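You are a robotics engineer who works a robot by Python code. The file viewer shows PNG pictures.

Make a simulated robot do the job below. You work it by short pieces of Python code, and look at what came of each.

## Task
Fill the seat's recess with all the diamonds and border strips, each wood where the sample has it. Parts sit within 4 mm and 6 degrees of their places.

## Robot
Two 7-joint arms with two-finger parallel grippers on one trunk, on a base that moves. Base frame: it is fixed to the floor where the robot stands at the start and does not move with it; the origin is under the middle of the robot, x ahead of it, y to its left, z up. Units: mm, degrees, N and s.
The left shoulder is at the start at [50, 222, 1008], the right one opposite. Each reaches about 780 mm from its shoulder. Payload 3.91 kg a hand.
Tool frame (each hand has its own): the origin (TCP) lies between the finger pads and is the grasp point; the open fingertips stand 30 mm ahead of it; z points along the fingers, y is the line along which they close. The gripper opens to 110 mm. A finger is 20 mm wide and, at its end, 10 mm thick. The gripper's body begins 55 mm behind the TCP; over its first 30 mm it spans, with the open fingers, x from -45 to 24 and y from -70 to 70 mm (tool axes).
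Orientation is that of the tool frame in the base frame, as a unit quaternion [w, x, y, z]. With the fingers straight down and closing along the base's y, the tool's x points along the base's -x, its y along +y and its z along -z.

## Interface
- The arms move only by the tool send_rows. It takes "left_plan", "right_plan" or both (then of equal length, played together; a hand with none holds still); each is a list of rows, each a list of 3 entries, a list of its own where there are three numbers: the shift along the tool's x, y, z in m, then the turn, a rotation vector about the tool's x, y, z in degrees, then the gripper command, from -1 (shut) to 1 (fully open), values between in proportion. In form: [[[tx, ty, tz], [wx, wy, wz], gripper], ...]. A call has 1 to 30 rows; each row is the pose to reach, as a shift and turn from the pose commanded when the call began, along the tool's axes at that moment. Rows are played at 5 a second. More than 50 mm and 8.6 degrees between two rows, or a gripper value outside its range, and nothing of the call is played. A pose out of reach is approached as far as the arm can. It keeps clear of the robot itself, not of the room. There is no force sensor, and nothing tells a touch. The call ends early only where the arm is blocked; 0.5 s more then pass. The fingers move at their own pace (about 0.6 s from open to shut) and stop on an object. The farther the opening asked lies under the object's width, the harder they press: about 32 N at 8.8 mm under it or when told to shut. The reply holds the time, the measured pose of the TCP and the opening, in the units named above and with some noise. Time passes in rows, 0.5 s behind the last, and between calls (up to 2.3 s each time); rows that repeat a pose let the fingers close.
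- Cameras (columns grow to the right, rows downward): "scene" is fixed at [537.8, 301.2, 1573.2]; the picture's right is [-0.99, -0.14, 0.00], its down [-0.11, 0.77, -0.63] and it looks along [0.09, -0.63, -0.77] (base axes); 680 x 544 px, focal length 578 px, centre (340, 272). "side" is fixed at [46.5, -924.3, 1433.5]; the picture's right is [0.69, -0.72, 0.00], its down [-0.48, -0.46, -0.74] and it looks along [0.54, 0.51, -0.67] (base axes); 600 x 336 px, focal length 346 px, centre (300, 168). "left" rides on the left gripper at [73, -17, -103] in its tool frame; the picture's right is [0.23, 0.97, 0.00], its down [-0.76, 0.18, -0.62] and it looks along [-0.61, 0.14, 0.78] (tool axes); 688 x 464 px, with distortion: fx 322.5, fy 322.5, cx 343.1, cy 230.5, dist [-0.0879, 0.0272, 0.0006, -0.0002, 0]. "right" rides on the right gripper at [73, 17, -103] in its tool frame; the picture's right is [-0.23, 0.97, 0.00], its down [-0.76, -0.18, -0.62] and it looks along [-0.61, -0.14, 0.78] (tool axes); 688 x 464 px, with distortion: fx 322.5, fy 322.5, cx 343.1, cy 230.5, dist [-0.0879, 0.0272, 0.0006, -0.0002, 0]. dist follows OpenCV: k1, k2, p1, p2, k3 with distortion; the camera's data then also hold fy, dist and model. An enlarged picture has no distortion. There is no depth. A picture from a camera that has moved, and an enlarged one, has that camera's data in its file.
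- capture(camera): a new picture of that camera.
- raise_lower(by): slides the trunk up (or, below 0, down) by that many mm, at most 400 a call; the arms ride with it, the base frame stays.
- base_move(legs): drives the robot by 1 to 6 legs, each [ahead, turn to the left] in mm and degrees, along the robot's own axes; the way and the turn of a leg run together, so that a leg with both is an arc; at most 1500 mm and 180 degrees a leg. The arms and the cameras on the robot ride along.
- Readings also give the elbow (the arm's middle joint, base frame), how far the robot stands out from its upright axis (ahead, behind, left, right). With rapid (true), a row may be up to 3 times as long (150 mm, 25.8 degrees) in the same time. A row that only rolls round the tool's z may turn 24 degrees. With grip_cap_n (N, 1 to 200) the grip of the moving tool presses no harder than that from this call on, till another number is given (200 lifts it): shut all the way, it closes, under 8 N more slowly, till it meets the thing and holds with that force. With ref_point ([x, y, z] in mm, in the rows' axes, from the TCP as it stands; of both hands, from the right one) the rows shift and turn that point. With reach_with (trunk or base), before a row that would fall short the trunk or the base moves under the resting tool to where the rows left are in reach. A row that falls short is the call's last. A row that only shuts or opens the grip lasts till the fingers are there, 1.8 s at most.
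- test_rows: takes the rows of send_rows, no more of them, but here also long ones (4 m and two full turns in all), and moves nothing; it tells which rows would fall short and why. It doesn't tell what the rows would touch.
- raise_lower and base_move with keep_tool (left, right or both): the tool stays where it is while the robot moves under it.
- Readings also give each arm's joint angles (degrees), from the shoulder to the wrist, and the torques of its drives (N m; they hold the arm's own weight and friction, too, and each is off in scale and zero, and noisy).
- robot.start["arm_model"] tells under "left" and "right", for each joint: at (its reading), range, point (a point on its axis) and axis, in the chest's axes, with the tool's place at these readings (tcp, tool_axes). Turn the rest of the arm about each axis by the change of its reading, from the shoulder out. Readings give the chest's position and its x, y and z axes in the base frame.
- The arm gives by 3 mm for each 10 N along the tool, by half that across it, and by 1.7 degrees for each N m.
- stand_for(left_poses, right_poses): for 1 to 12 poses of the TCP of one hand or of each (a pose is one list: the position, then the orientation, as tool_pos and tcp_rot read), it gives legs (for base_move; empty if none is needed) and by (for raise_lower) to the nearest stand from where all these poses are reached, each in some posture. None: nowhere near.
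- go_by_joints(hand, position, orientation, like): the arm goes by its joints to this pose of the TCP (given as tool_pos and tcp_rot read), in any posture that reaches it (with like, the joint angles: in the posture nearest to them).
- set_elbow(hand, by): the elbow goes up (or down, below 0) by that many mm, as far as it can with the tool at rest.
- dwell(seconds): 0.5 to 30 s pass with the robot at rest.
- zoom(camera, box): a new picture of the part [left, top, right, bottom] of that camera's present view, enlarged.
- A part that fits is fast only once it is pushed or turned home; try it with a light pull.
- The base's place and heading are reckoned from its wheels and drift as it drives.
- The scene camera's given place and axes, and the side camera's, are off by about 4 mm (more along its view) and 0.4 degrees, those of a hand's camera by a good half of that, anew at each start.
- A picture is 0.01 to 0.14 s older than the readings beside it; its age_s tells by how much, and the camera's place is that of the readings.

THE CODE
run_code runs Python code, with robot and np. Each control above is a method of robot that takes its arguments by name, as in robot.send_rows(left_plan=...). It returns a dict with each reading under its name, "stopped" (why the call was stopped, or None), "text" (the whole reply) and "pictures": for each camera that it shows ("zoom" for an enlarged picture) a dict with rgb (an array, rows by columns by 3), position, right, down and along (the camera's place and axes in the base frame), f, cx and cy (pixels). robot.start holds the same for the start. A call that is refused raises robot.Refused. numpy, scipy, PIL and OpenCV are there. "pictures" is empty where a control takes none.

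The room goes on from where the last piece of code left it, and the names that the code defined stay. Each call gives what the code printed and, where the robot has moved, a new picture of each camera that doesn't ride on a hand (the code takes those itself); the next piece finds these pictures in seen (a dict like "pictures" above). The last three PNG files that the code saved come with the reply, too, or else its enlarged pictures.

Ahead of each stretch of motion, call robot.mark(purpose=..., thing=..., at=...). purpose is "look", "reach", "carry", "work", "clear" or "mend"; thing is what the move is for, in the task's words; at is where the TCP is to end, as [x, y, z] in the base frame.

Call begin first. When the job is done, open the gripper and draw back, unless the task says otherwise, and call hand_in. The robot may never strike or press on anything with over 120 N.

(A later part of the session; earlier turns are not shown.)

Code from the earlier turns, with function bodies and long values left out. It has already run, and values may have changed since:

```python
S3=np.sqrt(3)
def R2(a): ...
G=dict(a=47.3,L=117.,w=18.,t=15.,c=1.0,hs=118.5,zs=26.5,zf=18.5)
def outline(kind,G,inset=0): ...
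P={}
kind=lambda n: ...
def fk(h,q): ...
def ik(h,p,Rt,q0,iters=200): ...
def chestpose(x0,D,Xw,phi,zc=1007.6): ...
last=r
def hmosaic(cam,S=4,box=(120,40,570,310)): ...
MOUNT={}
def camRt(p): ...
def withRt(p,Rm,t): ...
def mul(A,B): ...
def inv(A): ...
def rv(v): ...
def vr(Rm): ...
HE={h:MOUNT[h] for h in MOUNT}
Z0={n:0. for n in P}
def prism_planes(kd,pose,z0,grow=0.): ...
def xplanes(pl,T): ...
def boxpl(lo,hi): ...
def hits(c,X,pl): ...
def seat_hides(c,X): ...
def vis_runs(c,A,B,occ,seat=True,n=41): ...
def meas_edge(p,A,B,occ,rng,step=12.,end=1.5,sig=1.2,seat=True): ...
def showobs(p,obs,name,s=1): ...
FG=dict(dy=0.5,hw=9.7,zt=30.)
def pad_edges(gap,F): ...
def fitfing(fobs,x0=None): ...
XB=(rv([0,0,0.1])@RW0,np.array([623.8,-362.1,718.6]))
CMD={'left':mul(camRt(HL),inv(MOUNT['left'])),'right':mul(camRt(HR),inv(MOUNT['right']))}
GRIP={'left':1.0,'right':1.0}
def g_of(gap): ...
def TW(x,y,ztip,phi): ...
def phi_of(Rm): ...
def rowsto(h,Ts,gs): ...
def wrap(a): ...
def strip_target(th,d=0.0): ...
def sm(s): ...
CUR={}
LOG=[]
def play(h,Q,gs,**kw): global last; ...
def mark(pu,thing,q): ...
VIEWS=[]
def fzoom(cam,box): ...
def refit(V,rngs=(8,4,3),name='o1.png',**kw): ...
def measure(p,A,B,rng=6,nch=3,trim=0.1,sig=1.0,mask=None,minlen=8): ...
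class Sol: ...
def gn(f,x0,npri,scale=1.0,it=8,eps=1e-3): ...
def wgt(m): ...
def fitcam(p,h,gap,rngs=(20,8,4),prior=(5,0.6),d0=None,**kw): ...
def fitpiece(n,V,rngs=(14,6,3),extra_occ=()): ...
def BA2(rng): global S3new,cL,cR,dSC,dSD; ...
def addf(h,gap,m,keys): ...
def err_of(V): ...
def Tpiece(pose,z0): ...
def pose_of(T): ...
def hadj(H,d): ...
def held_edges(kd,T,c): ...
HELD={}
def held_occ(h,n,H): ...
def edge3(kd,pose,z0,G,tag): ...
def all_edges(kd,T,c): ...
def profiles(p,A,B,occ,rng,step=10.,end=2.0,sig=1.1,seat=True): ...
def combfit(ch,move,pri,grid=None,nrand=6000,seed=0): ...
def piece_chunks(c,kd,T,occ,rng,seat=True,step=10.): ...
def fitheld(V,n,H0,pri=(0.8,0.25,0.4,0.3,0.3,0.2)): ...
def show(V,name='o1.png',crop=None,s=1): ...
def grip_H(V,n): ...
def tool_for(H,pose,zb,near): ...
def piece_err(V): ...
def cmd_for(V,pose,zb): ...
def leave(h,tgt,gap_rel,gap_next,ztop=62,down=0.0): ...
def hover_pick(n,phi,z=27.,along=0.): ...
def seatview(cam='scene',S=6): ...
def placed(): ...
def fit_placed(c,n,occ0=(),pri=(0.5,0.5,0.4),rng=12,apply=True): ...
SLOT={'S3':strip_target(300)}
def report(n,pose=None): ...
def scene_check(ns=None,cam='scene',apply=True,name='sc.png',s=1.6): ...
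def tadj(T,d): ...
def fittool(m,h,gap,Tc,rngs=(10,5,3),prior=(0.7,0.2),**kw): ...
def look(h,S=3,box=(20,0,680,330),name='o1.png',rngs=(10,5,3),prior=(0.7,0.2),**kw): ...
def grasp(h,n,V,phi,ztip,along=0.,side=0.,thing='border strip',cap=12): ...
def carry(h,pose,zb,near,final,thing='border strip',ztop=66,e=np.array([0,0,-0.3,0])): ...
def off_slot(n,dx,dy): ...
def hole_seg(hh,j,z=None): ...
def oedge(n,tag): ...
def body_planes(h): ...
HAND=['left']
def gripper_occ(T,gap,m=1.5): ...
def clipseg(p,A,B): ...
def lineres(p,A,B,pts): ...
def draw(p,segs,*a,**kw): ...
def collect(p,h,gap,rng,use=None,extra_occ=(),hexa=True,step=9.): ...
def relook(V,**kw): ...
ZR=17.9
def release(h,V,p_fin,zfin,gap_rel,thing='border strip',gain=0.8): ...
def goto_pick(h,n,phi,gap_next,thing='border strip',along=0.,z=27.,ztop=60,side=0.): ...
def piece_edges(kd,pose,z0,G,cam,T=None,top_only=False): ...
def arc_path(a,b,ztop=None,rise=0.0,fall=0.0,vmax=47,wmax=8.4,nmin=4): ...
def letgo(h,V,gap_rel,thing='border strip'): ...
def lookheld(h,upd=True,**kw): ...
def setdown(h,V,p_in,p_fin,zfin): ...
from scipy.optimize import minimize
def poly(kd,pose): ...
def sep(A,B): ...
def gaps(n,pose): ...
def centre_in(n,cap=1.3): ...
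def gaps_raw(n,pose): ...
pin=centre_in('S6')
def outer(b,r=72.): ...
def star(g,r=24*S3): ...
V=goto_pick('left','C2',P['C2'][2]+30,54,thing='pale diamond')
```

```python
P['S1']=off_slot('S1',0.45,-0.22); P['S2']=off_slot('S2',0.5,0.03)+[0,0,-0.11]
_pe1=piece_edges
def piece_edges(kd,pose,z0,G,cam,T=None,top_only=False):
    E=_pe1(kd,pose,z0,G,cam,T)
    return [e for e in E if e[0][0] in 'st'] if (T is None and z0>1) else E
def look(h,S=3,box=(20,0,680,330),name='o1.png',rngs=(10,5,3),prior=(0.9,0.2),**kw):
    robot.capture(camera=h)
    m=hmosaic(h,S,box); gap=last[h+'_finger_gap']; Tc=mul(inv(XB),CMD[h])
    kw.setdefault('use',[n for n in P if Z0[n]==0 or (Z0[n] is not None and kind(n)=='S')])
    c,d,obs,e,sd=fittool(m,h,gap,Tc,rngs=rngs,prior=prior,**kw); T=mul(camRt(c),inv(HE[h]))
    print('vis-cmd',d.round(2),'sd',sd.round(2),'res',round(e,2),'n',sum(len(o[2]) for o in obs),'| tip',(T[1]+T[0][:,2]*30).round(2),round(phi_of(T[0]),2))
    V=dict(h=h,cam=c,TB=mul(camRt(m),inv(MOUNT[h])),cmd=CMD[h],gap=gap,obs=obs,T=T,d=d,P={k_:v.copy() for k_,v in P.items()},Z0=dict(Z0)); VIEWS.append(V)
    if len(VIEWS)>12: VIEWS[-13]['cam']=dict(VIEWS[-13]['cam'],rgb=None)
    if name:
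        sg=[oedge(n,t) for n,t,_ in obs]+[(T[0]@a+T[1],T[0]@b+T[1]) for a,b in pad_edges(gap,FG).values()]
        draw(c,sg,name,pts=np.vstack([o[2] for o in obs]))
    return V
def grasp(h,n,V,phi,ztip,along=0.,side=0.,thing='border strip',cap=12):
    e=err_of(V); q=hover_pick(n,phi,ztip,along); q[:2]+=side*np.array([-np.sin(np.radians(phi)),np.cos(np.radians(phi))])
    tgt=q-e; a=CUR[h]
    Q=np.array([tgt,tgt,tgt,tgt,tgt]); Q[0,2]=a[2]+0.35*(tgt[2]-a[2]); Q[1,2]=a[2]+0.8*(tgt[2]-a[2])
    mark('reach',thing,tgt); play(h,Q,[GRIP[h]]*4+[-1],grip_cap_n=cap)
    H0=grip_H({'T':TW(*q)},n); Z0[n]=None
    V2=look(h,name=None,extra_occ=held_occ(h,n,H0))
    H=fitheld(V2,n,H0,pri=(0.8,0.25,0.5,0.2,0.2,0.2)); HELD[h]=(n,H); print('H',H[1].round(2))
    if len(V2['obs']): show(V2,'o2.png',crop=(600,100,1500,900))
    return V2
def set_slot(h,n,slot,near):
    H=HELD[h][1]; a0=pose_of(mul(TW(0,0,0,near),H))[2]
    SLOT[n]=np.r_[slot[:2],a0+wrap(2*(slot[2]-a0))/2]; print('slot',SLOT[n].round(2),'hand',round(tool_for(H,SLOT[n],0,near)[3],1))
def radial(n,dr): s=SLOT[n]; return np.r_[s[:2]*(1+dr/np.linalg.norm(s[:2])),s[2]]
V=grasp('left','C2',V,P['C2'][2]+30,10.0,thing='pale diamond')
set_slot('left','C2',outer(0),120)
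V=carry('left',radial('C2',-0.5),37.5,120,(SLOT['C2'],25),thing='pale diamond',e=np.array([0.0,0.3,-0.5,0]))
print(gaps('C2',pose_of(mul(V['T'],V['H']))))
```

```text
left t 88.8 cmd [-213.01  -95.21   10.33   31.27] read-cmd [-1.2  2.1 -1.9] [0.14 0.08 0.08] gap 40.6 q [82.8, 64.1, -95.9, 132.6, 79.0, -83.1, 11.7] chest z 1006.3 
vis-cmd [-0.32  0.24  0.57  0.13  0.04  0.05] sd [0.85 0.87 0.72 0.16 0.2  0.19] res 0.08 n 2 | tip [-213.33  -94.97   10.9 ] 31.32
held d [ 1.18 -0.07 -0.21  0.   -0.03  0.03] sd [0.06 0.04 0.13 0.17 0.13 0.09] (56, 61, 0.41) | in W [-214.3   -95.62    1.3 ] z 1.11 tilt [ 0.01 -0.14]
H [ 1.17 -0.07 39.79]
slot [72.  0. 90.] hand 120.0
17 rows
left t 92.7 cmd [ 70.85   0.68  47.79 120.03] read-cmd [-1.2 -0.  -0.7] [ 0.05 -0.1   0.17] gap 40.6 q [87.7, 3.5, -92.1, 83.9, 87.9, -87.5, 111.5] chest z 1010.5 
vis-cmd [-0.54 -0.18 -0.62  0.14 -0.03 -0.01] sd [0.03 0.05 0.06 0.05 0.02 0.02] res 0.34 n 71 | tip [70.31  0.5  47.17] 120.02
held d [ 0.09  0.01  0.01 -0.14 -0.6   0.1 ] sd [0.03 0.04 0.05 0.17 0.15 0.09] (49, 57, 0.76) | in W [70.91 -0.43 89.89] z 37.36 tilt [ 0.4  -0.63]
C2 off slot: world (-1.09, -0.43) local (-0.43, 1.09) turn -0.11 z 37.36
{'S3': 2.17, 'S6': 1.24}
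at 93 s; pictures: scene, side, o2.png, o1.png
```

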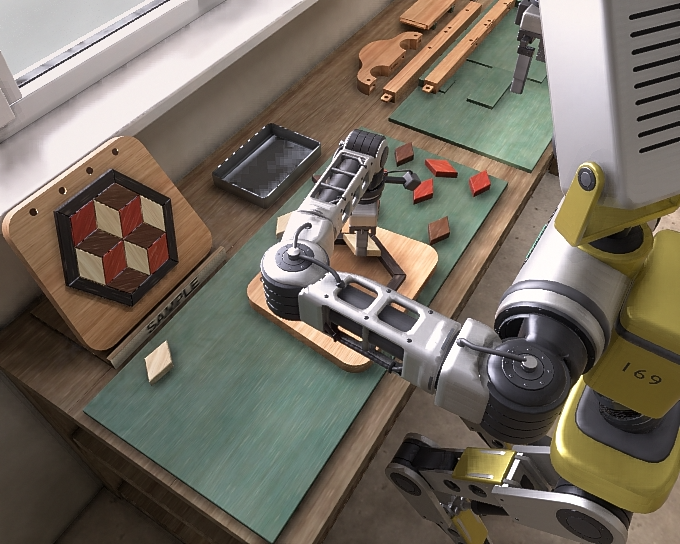

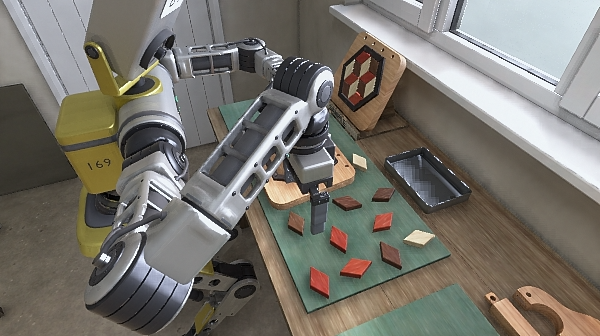

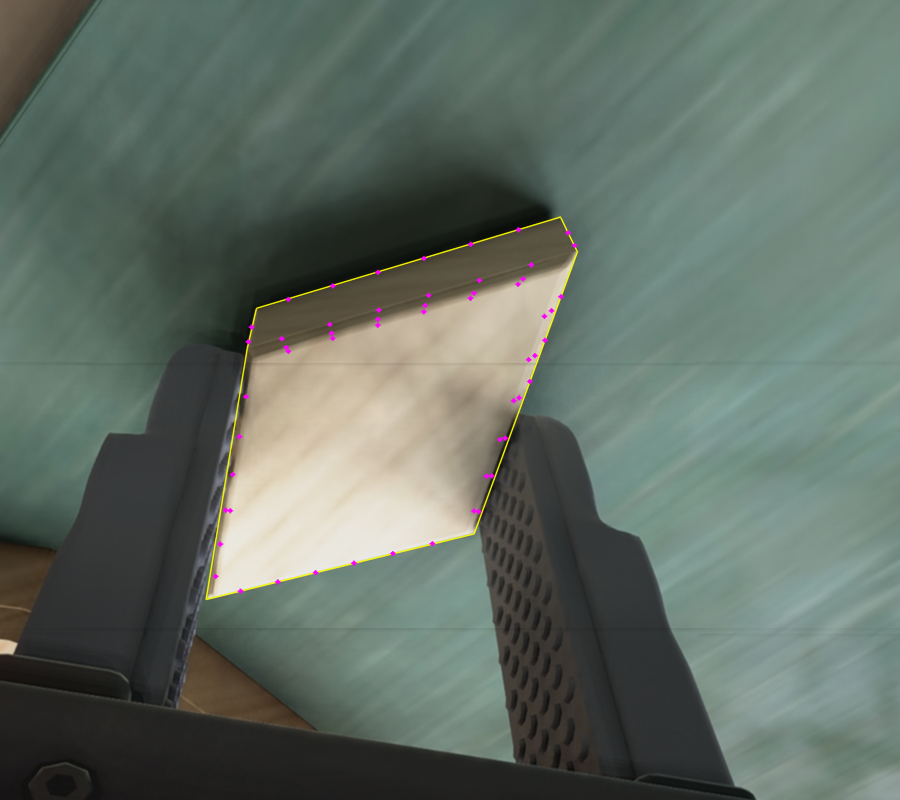

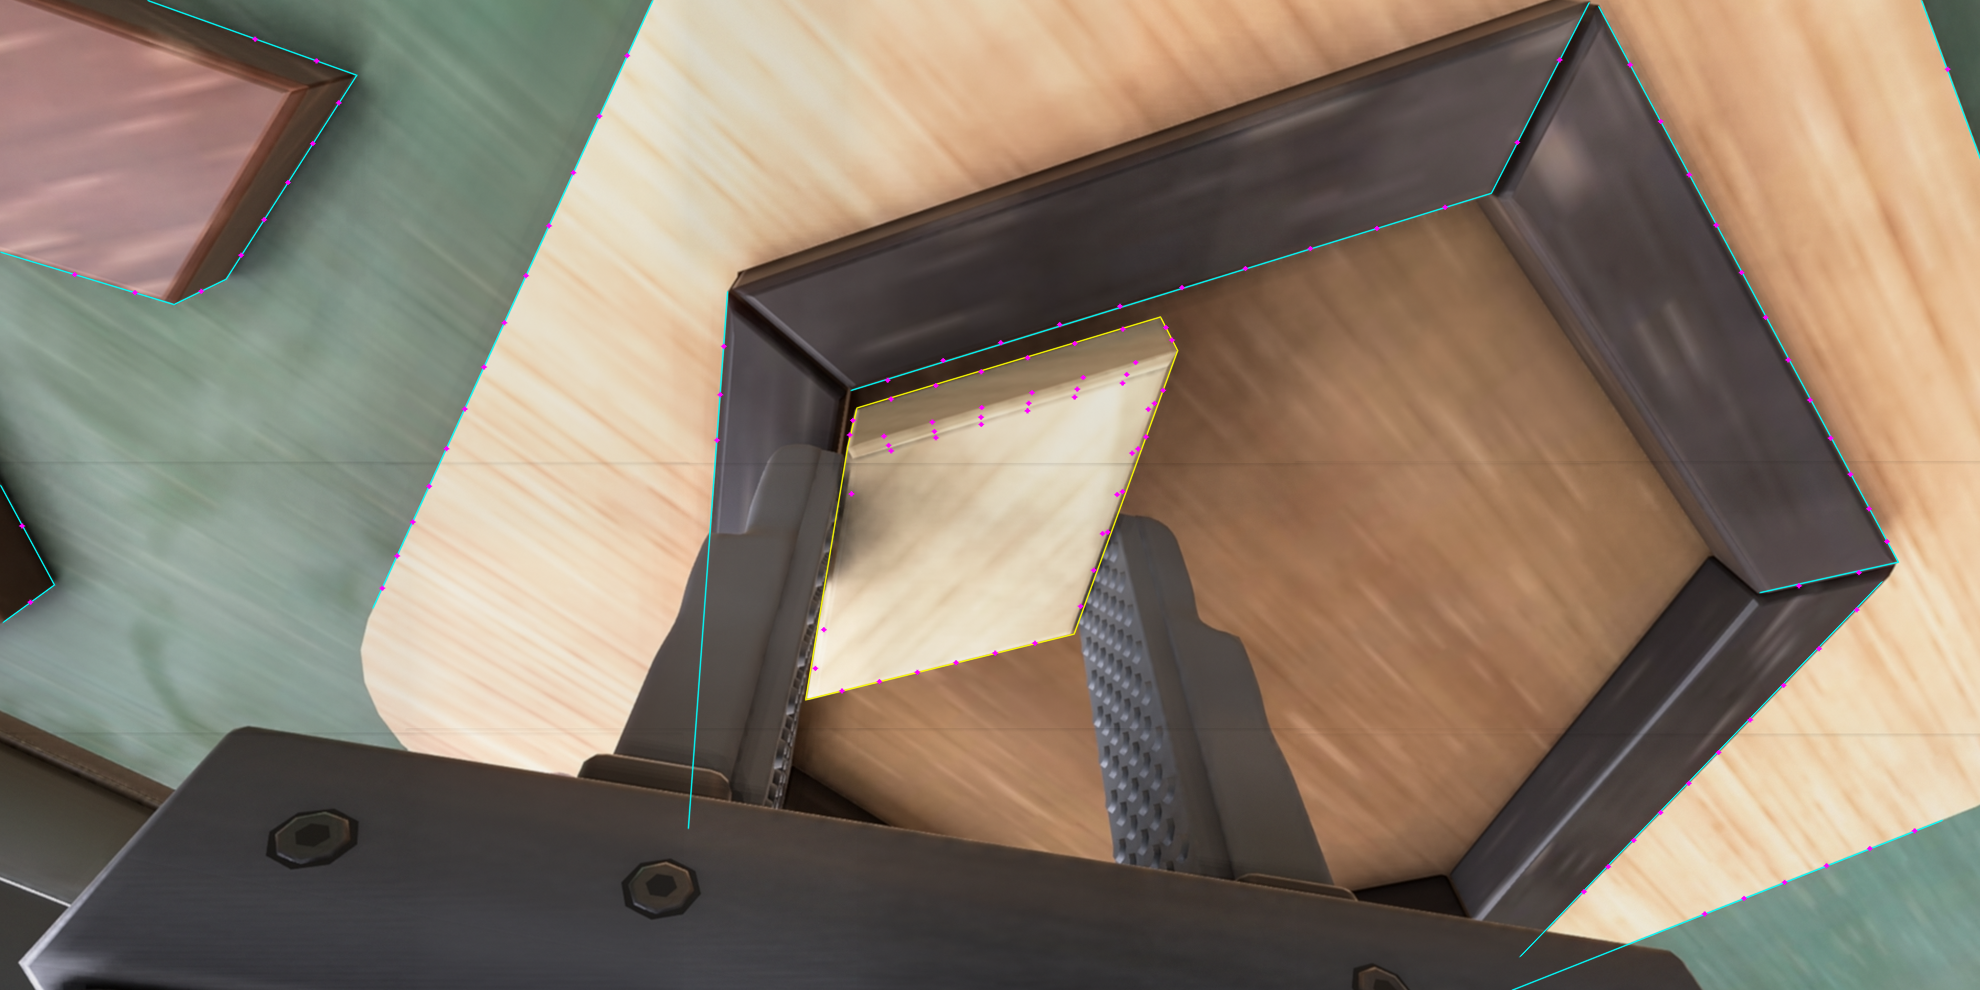

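```python
def packed(n,nb,gap=0.2):
    s=SLOT[n]; f=lambda x:np.array([sep(poly('D',np.r_[s[:2]+x,s[2]]),poly(kind(m),P[m]))-gap for m in nb])
    x=gn(f,np.zeros(2),0,scale=100,it=5).x; p=np.r_[s[:2]+x,s[2]]; print('packed',report(n,p),gaps(n,p)); return p
ZTOP=ZR+16
def zhang(H,margin=1.1): return ZTOP+margin+30-H[1][2]
def insert(h,V,p_in,p_fin):
    n=V['n']; z_now=mul(V['T'],V['H'])[1][2]; zfin=zhang(V['H'])
    Q=[cmd_for(V,p_in,z_now-0.7),cmd_for(V,p_in,z_now-3.5),cmd_for(V,p_in,zfin+4),cmd_for(V,(p_in+p_fin)/2,zfin+1),cmd_for(V,p_fin,zfin)]
    HELD[h]=(n,V['H']); play(h,Q,-1)
    V=lookheld(h,upd=False); print(gaps(n,pose_of(mul(V['T'],V['H']))),'tips above parts',round(V['T'][1][2]-30-ZTOP,2)); return V
pk=packed('C2',['S3','S6'],0.15)
V['H']=HELD['left'][1]
V=insert('left',V,radial('C2',-0.2),pk)
```

```text
packed C2 off slot: world (0.75, 0.55) local (0.55, -0.75) turn 0.00 {'S3': 0.15, 'S6': 0.15}
left t 93.9 cmd [ 72.65   1.7   35.62 120.04] read-cmd [-1.3  1.9 -1.9] [ 0.05  0.15 -0.07] gap 40.6 q [86.4, 2.8, -92.9, 82.5, 86.9, -86.8, 110.9] chest z 1010.5 
vis-cmd [-0.77  0.23 -0.73  0.08  0.24 -0.01] sd [0.03 0.05 0.07 0.08 0.03 0.02] res 0.4 n 58 | tip [71.88  1.93 34.89] 120.03
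held d [ 0.17  0.12 -0.    0.   -0.36 -0.02] sd [0.05 0.05 0.05 0.18 0.16 0.1 ] (44, 47, 0.63) | in W [72.43  0.83 90.02] z 25.09 tilt [ 0.43 -0.42]
C2 off slot: world (0.49, 0.97) local (0.97, -0.49) turn -0.00 z 25.1
{'S3': 0.17, 'S6': 0.59} tips above parts 0.99
at 94 s; pictures: scene, side, o1.png
```

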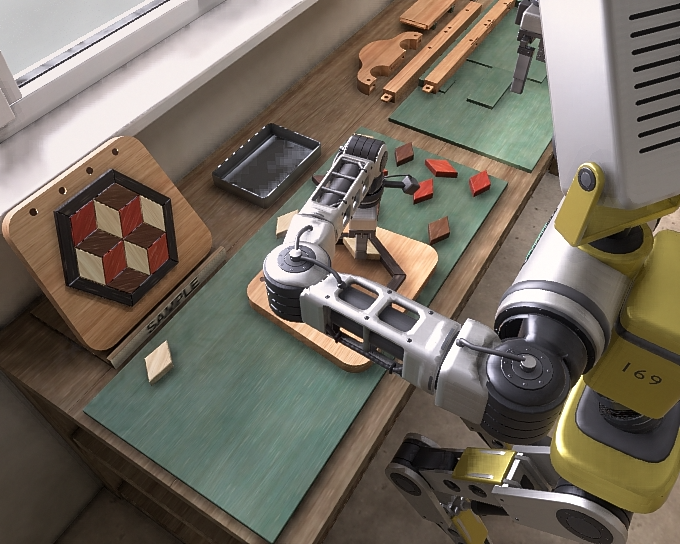

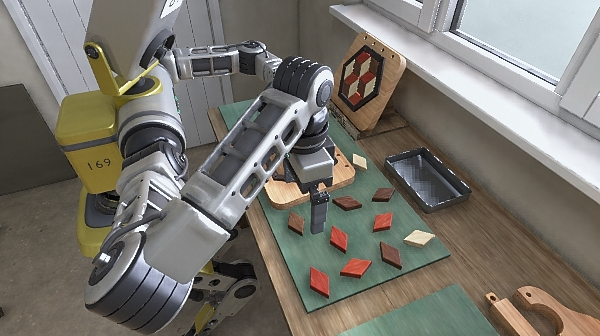

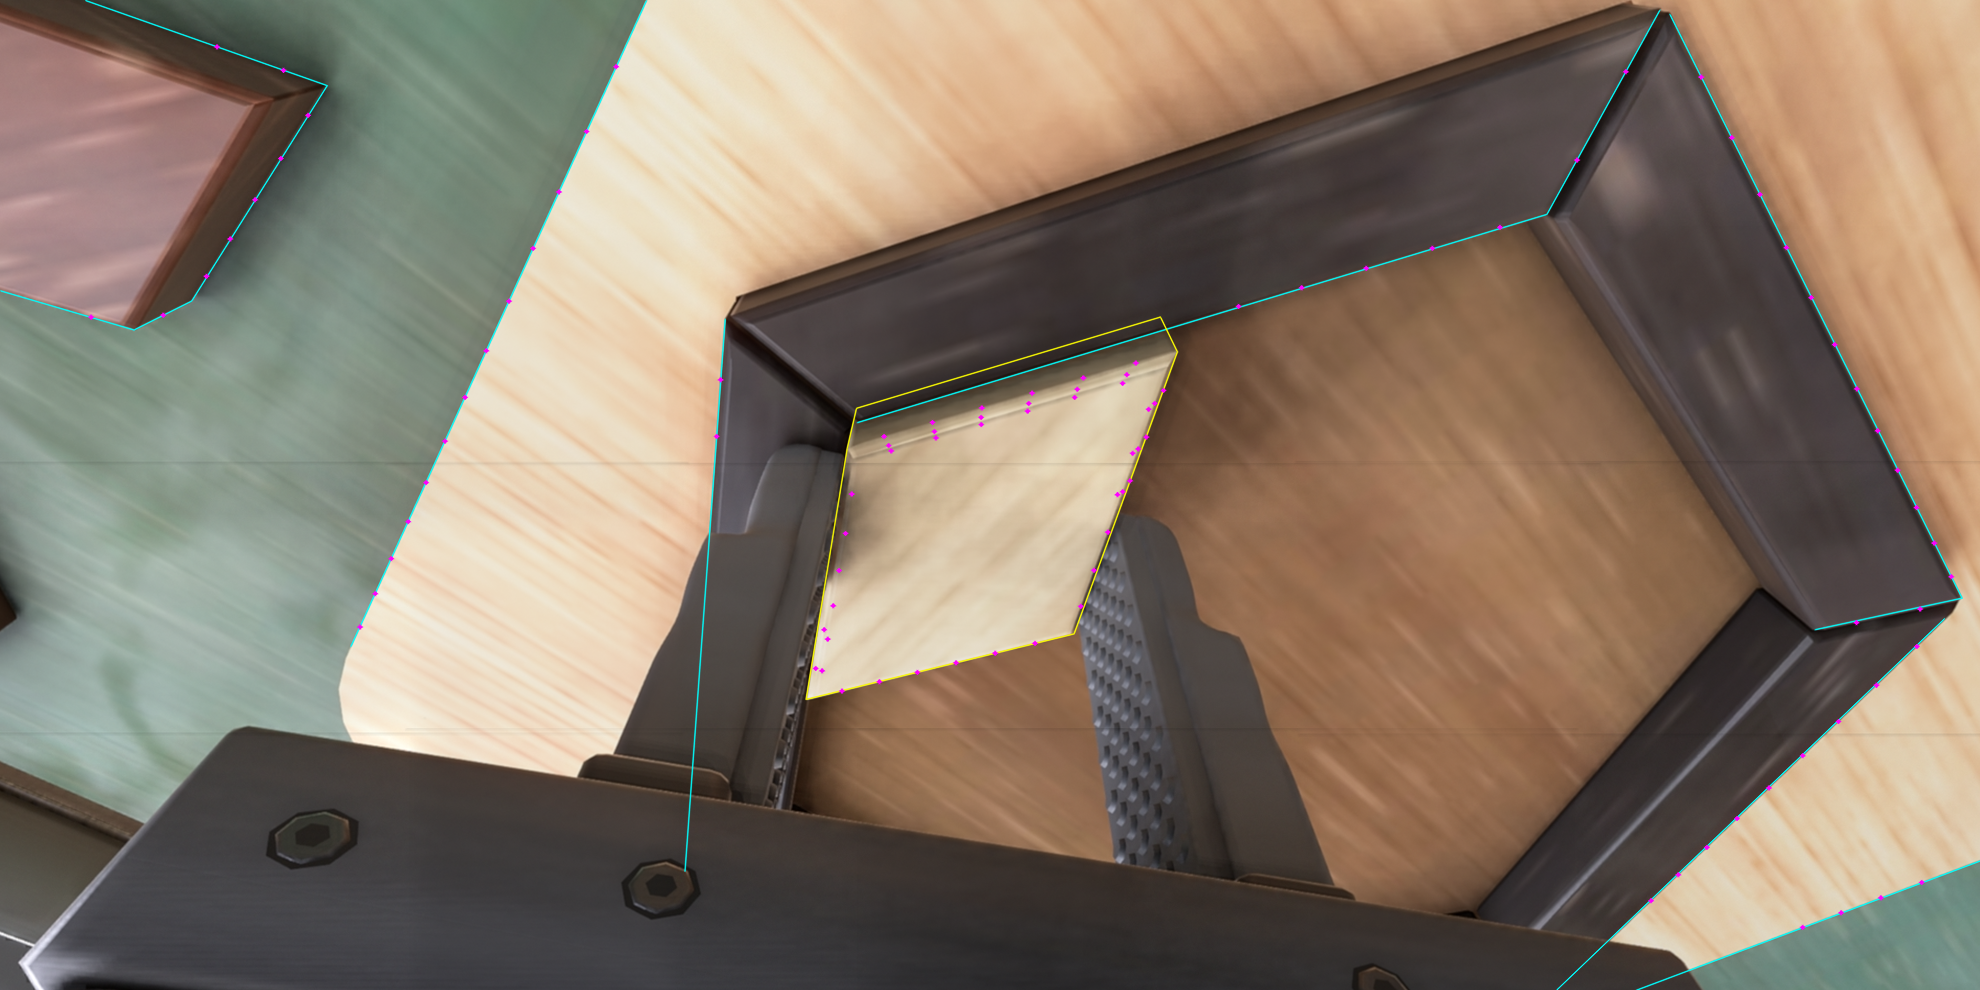

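```python
def after(h,n,name='o1.png'):
    Z0[n]=ZR; V=look(h,name=None); HAND[0]=h; occ=gripper_occ(V['T'],V['gap'])
    o=fit_placed(V['cam'],n,occ0=occ,pri=(0.8,0.8,0.8),rng=20); print(report(n),'d',o[0].round(2),o[1].round(2),o[3],gaps(n,P[n]))
    draw(V['cam'],[edge3(kind(m),P[m],Z0[m],G,('s',i)) for m in placed() for i in range(4)],name,pts=o[2]); return V
release('left',V,radial('C2',1.0)+[0,0.1,0],zhang(V['H']),50,thing='pale diamond',gain=1.0)
V=after('left','C2')
```

```text
left t 94.8 cmd [ 73.12   0.85  35.73 120.04] read-cmd [ 0.9  2.1 -1.7] [-0.    0.26 -0.07] gap 49.8 q [86.4, 2.3, -92.9, 82.1, 86.8, -86.8, 111.1] chest z 1010.5 
vis-cmd [ 1.35  0.96 -1.15  0.12  0.36 -0.01] sd [0.03 0.06 0.07 0.08 0.03 0.02] res 0.4 n 58 | tip [74.47  1.81 34.58] 120.04
C2 off slot: world (-0.39, 0.28) local (0.28, 0.39) turn 0.96 d [-1.39  0.18  0.96] [0.03 0.06 0.09] (43, 45, 0.79) {'S3': 1.09, 'S6': 0.61}
at 95 s; pictures: scene, side, o1.png
```

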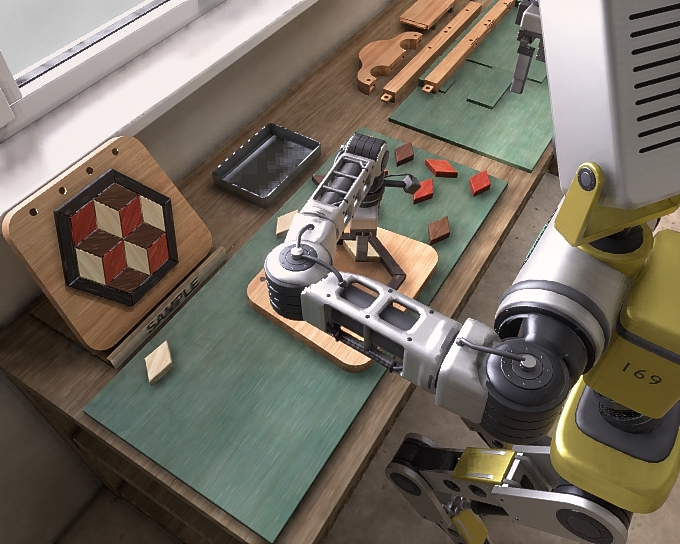

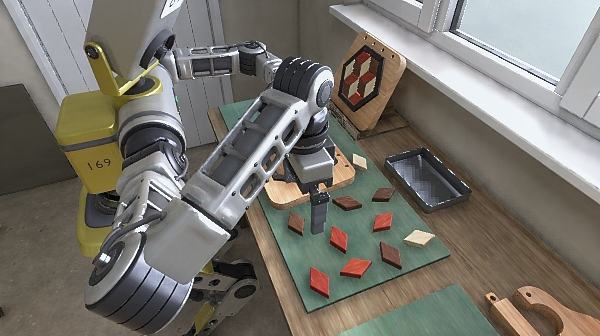

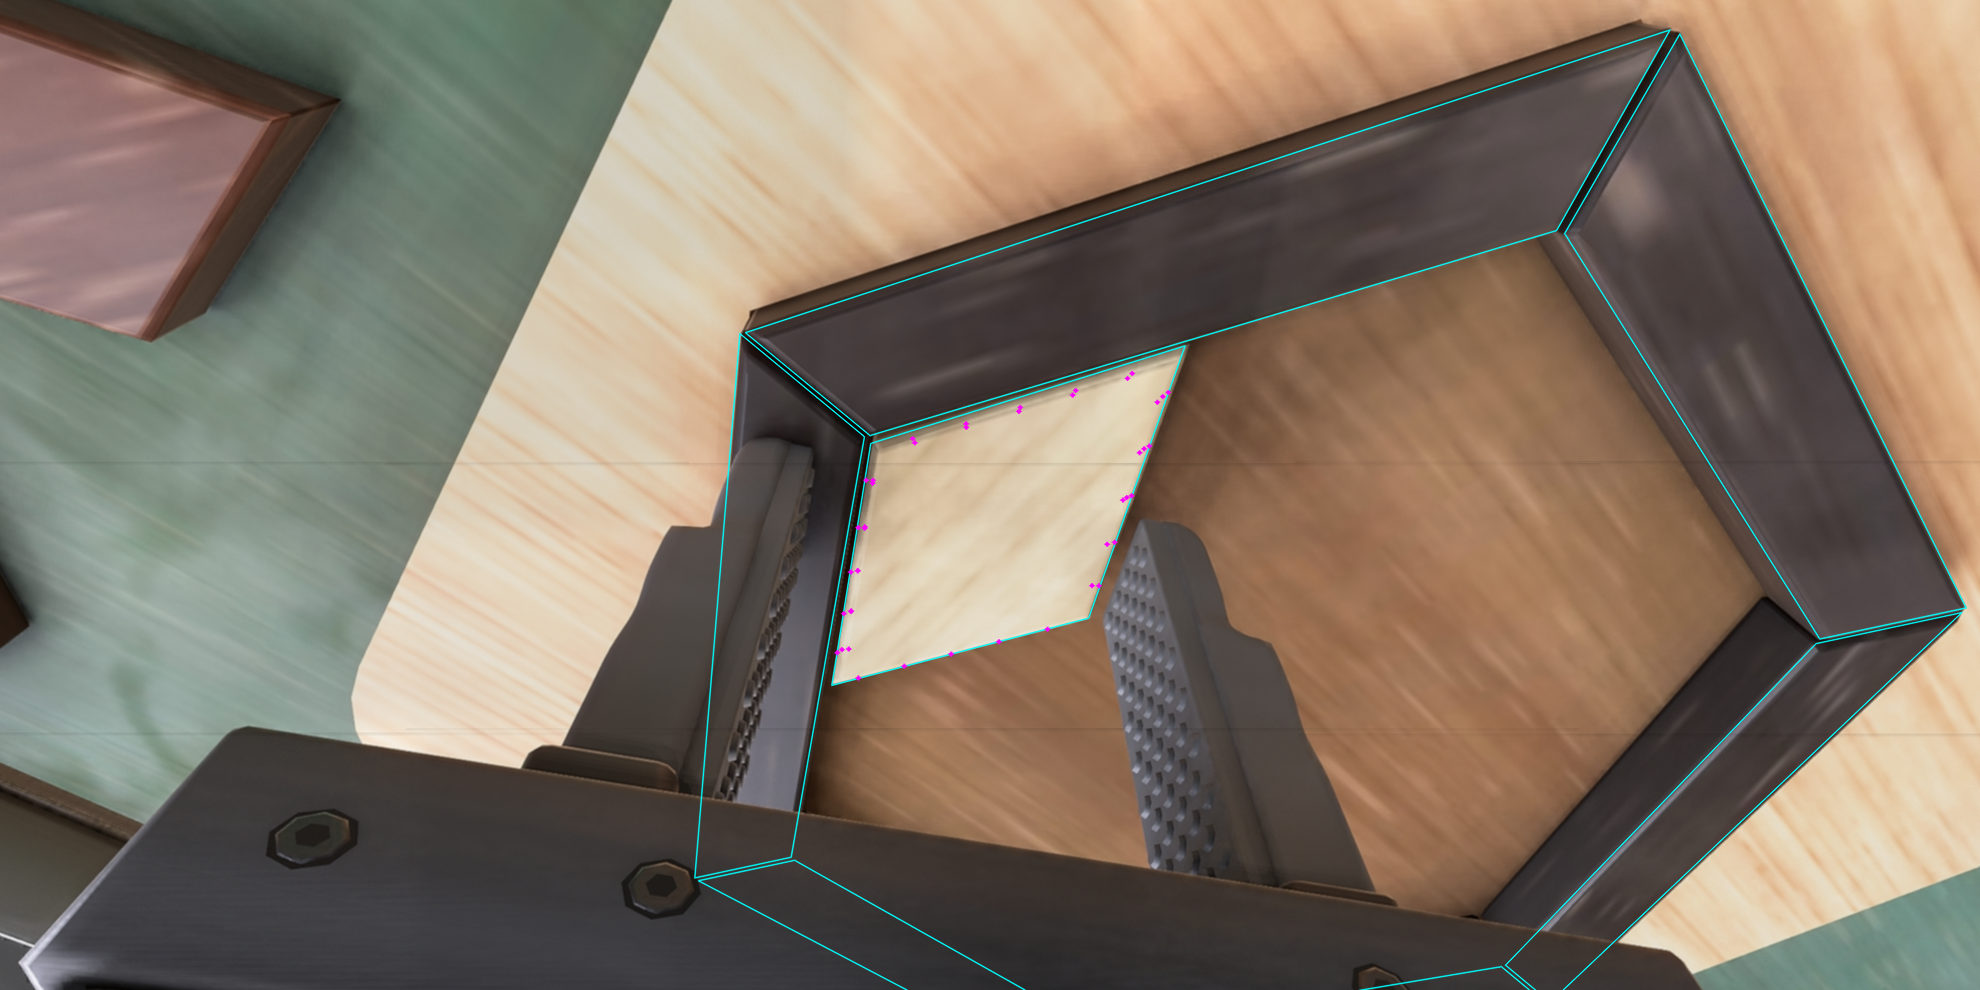

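```python
vi={id(v['cmd']):v for v in VIEWS}
for h,q,r_ in LOG[-22:]:
    ch=inv(XB); c_=ch[0]@np.array(r_['chest position'])+ch[1]; b_=ch[0]@np.r_[r_['robot x, y, heading'][:2],0]+ch[1]
    Rc=np.array(r_['chest axes']); Rc=Rc if Rc[0,1]>0 else Rc.T
    p,Rm,_,_=fk(h,r_[h+'_joint angles'])
    print(r_['time_s'],q.round(1),'chest',c_.round(1),'base',b_[:2].round(1),r_['robot x, y, heading'][2],np.array(r_['chest axes'])[0],r_['chest axes'][2],np.round(r_[h+'_joint torques'],1))
for v in VIEWS[-16:]:
    Tc=mul(inv(XB),v['cmd']); Tb=mul(inv(XB),v['TB']); print(Tc[1].round(1),'vis',v['d'].round(2),'pic',(Tb[1]-Tc[1]).round(1))
```

```text
48.2 [-82.8  45.6  26.6  59.8] chest [   1.8 -414.7  290.2] base [   0.8 -413.6] -25.0 [ 9.073e-01 -4.204e-01  2.000e-04] [-0.0003, 0.0, 1.0] [11.5 -0.1  4.6 -0.5 -0.6 -0.1 -0. ]
49.3 [-82.8  45.6  26.6  59.8] chest [   1.7 -414.6  290.1] base [   0.8 -413.5] -25.0 [ 0.9074 -0.4204  0.    ] [0.0, 0.0, 1.0] [11.7 -0.1  4.9  0.3  0.1 -0.2  0.1]
53.4 [-133.3  188.6   27.   -18.1] chest [   2.8 -414.6  289.3] base [   0.8 -413.5] -25.0 [ 0.9074 -0.4204  0.    ] [0.0, 0.0, 1.0] [15.5  0.3  3.2  0.7  0.  -0.1  0.1]
56.0 [-133.5  188.8    8.8  -18. ] chest [   2.8 -414.6  289.4] base [   0.8 -413.5] -25.0 [ 0.9074 -0.4204  0.    ] [0.0, 0.0, 1.0] [15.5 -0.1  3.   0.4  0.  -0.2  0. ]
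59.4 [-80.  -46.3  47.3 -60. ] chest [   1.8 -413.6  290.4] base [   0.8 -413.5] -25.0 [ 0.9074 -0.4204  0.    ] [0.0, 0.0, 1.0] [10.1  0.1  4.8  0.2 -0.  -0.1  0. ]
60.8 [-81.3 -47.3  27.5 -60. ] chest [   1.9 -413.6  290.4] base [   0.9 -413.5] -25.0 [ 9.073e-01 -4.204e-01 -1.000e-04] [0.0001, -0.0001, 1.0] [ 9.8  0.9  4.7  1.7  0.2 -0.3  0. ]
61.7 [-81.5 -46.9  26.9 -60.1] chest [   1.8 -413.6  290.5] base [   0.8 -413.5] -25.0 [ 0.9074 -0.4204  0.    ] [0.0, 0.0, 1.0] [10.3  0.1  4.4  0.6  0.  -0.2  0. ]
64.8 [-304.4  -52.1   24.     2.8] chest [   2.3 -413.9  290.2] base [   0.8 -413.5] -25.0 [ 0.9074 -0.4204  0.    ] [0.0, 0.0, 1.0] [ 6.2  1.9  4.1  0.6 -0.1 -0.1  0.1]
66.8 [-304.8  -52.7    9.6    2.7] chest [   2.3 -413.9  290.2] base [   0.8 -413.5] -25.0 [ 0.9074 -0.4204  0.    ] [0.0, 0.0, 1.0] [ 6.5  1.   4.   0.9  0.  -0.2  0. ]
69.7 [ 15.1 -93.1  48.   -0.2] chest [   2.3 -413.9  290.1] base [   0.8 -413.5] -25.0 [ 0.9074 -0.4204  0.    ] [0.0, 0.0, 1.0] [10.  -0.6  4.7  0.2 -0.  -0.1  0. ]
71.0 [ 14.3 -93.4  27.7  -0.1] chest [   2.3 -413.9  290.1] base [   0.8 -413.5] -25.0 [ 0.9074 -0.4204  0.    ] [0.0, 0.0, 1.0] [ 9.6 -0.1  4.6  0.3  0.  -0.1  0. ]
71.9 [ 14.1 -94.6  26.7  -0.1] chest [   2.3 -413.9  290.1] base [   0.8 -413.5] -25.0 [ 0.9074 -0.4204  0.    ] [0.0, 0.0, 1.0] [10.  -0.6  4.1  1.4 -0.1 -0.1  0.1]
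75.3 [-3.435e+02 -8.600e+01  2.700e+01  1.000e-01] chest [   2.2 -414.2  288.8] base [   0.8 -413.5] -25.0 [ 0.9074 -0.4204  0.    ] [0.0, 0.0, 1.0] [ 4.9  0.8  4.1  0.5 -0.1 -0.1  0.1]
78.0 [-344.8  -87.9    8.6    0.5] chest [   2.1 -414.3  288.8] base [   0.8 -413.5] -25.0 [ 0.9074 -0.4204  0.    ] [0.0, 0.0, 1.0] [ 5.   1.6  4.3  0.7  0.  -0.2  0. ]
81.7 [ 79.8 -47.3  46.6  59.9] chest [   2.5 -414.4  287.4] base [   0.8 -413.5] -25.0 [ 0.9074 -0.4204  0.    ] [0.0, 0.0, 1.0] [11.  -0.3  4.9  0.2  0.  -0.2  0. ]
82.9 [ 80.6 -48.2  27.4  60.1] chest [   2.6 -414.5  287.4] base [   0.8 -413.5] -25.0 [ 9.074e-01 -4.204e-01  1.000e-04] [-0.0001, 0.0001, 1.0] [10.  -0.6  4.1  0.9 -0.2 -0.   0.1]
83.5 [ 80.6 -48.2  27.4  60.1] chest [   2.5 -414.4  287.3] base [   0.8 -413.5] -25.0 [ 0.9074 -0.4204  0.    ] [0.0, 0.0, 1.0] [11.1 -0.   4.6  0.4  0.  -0.2  0. ]
86.4 [-212.9  -95.1   27.    31.3] chest [   2.5 -414.4  287.7] base [   0.8 -413.5] -25.0 [ 0.9074 -0.4204  0.    ] [0.0, 0.0, 1.0] [ 6.8  0.   3.7  0.9 -0.  -0.1  0.1]
88.8 [-213.   -95.2   10.3   31.3] chest [   2.5 -414.4  287.7] base [   0.8 -413.5] -25.0 [ 0.9074 -0.4204  0.    ] [0.0, 0.0, 1.0] [ 6.9  0.9  3.8  1.2  0.  -0.2  0.1]
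92.7 [ 70.9   0.7  47.8 120. ] chest [   2.3 -413.4  291.9] base [   0.8 -413.5] -25.0 [ 9.074e-01 -4.204e-01 -1.000e-04] [0.0001, 0.0, 1.0] [12.3  0.3  4.9  0.9  0.  -0.2  0.1]
93.9 [ 72.6   1.7  35.6 120. ] chest [   2.  -413.7  291.9] base [   0.8 -413.5] -24.9 [ 9.074e-01 -4.202e-01  2.000e-04] [-0.0001, 0.0004, 1.0] [12.1 -1.6  5.  -0.3 -0.4  0.7  0. ]
94.8 [ 73.1   0.8  35.7 120. ] chest [   2.2 -413.5  291.9] base [   0.9 -413.5] -25.0 [ 0.9073 -0.4205  0.    ] [0.0, 0.0001, 1.0] [11.8 -0.2  4.7  0.8  0.  -0.   0. ]
[-133.5  188.8   38.8] vis [-0.41  0.04 -0.29  0.03 -0.01 -0.04] pic [ 0.2  1.7 -0.6]
[-80.  -46.3  77.3] vis [ 0.23  1.11 -0.81 -0.02  0.05 -0.02] pic [ 0.3  1.1 -1. ]
[-81.3 -47.3  57.5] vis [ 0.28  0.76 -0.53  0.   -0.03  0.03] pic [ 0.9  0.7 -0.3]
[-304.4  -52.1   54. ] vis [ 0.52  1.02 -0.56 -0.11 -0.1   0.11] pic [-1.   1.  -1.1]
[-304.8  -52.7   39.6] vis [ 0.09 -0.23 -0.61 -0.2   0.02  0.19] pic [ 0.6 -0.7 -1.3]
[ 15.1 -93.1  78. ] vis [ 0.12 -0.   -0.54  0.11 -0.09 -0.03] pic [ 0.3 -0.1 -1.5]
[ 14.3 -93.4  57.7] vis [ 0.26  1.14  0.31  0.26 -0.02 -0.13] pic [ 1.2  1.9 -0.1]
[-343.5  -86.    57. ] vis [ 1.25  1.92  0.37 -0.01 -0.01 -0.29] pic [ 1.5  0.8 -0.7]
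[-344.8  -87.9   38.6] vis [-0.06  0.05  0.03  0.    0.01 -0.01] pic [ 0.8  1.7 -0.1]
[ 79.8 -47.3  76.6] vis [-0.43  0.97 -0.48  0.05  0.18 -0.22] pic [-0.6  0.6 -0.9]
[ 80.6 -48.2  57.4] vis [-0.48  0.83 -1.04  0.08  0.17  0.08] pic [ 0.4  1.1 -1.1]
[-212.9  -95.1   57. ] vis [ 0.12  0.09 -0.33  0.18 -0.02  0.03] pic [-0.1 -0.1 -0.1]
[-213.   -95.2   40.3] vis [-0.32  0.24  0.57  0.13  0.04  0.05] pic [0.  1.8 0.1]
[70.9  0.7 77.8] vis [-0.54 -0.18 -0.62  0.14 -0.03 -0.01] pic [-0.6  0.2 -1.2]
[72.6  1.7 65.6] vis [-0.77  0.23 -0.73  0.08  0.24 -0.01] pic [ 0.3  0.4 -1.3]
[73.1  0.8 65.7] vis [ 1.35  0.96 -1.15  0.12  0.36 -0.01] pic [ 2.6  0.2 -1.3]
at 95 s; pictures: none, as the robot has not moved
```

```python
V=goto_pick('left','C1',P['C1'][2]+30,54,thing='pale diamond')
c=scene_check()
```

```text
left t 98.5 cmd [-310.77  169.26   27.     52.94] read-cmd [-0.1  0.7  0.2] [-0.23  0.03  0.04] gap 53.5 q [84.8, 37.1, -89.3, 53.7, 88.1, -85.8, -19.5] chest z 1010.5 
vis-cmd [ 0.96  0.31 -0.22  0.01 -0.04 -0.01] sd [0.09 0.13 0.25 0.2  0.19 0.12] res 0.22 n 22 | tip [-309.81  169.57   26.78] 52.93
C1 [-310.77  169.26   22.95] res 0.36 22 [0.04 0.03 0.08]
moved by [0.   0.   0.01]
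seat edges px [('back', -0.1), ('front', -0.3), ('L', -0.1), ('R', -0.0)]
C2 off slot: world (-0.50, 0.36) local (0.36, 0.50) turn 0.82 | d [-0.11  0.08 -0.14] (60, 62, 0.84)
S1 off slot: world (-0.04, 0.59) local (0.53, -0.26) turn -0.04 | d [-0.01  0.09 -0.04] (67, 67, 0.45)
S2 off slot: world (0.21, 0.46) local (0.50, 0.04) turn -0.13 | d [-0.01  0.01 -0.02] (77, 84, 0.52)
S3 off slot: world (0.21, -0.28) local (0.35, 0.04) turn 0.16 | d [ 0.1  -0.27  0.15] (60, 64, 0.42)
S4 off slot: world (-0.14, -0.20) local (-0.14, -0.20) turn -0.05 | d [-0.01  0.02 -0.01] (69, 69, 0.4)
S5 off slot: world (-0.29, 0.12) local (0.29, -0.12) turn -0.13 | d [ 0.03  0.   -0.01] (84, 84, 0.59)
S6 off slot: world (-0.15, 0.22) local (-0.12, -0.24) turn 0.23 | d [ 0.04  0.01 -0.  ] (90, 93, 0.61)
at 99 s; pictures: scene, side, o1.png, sc.png
```

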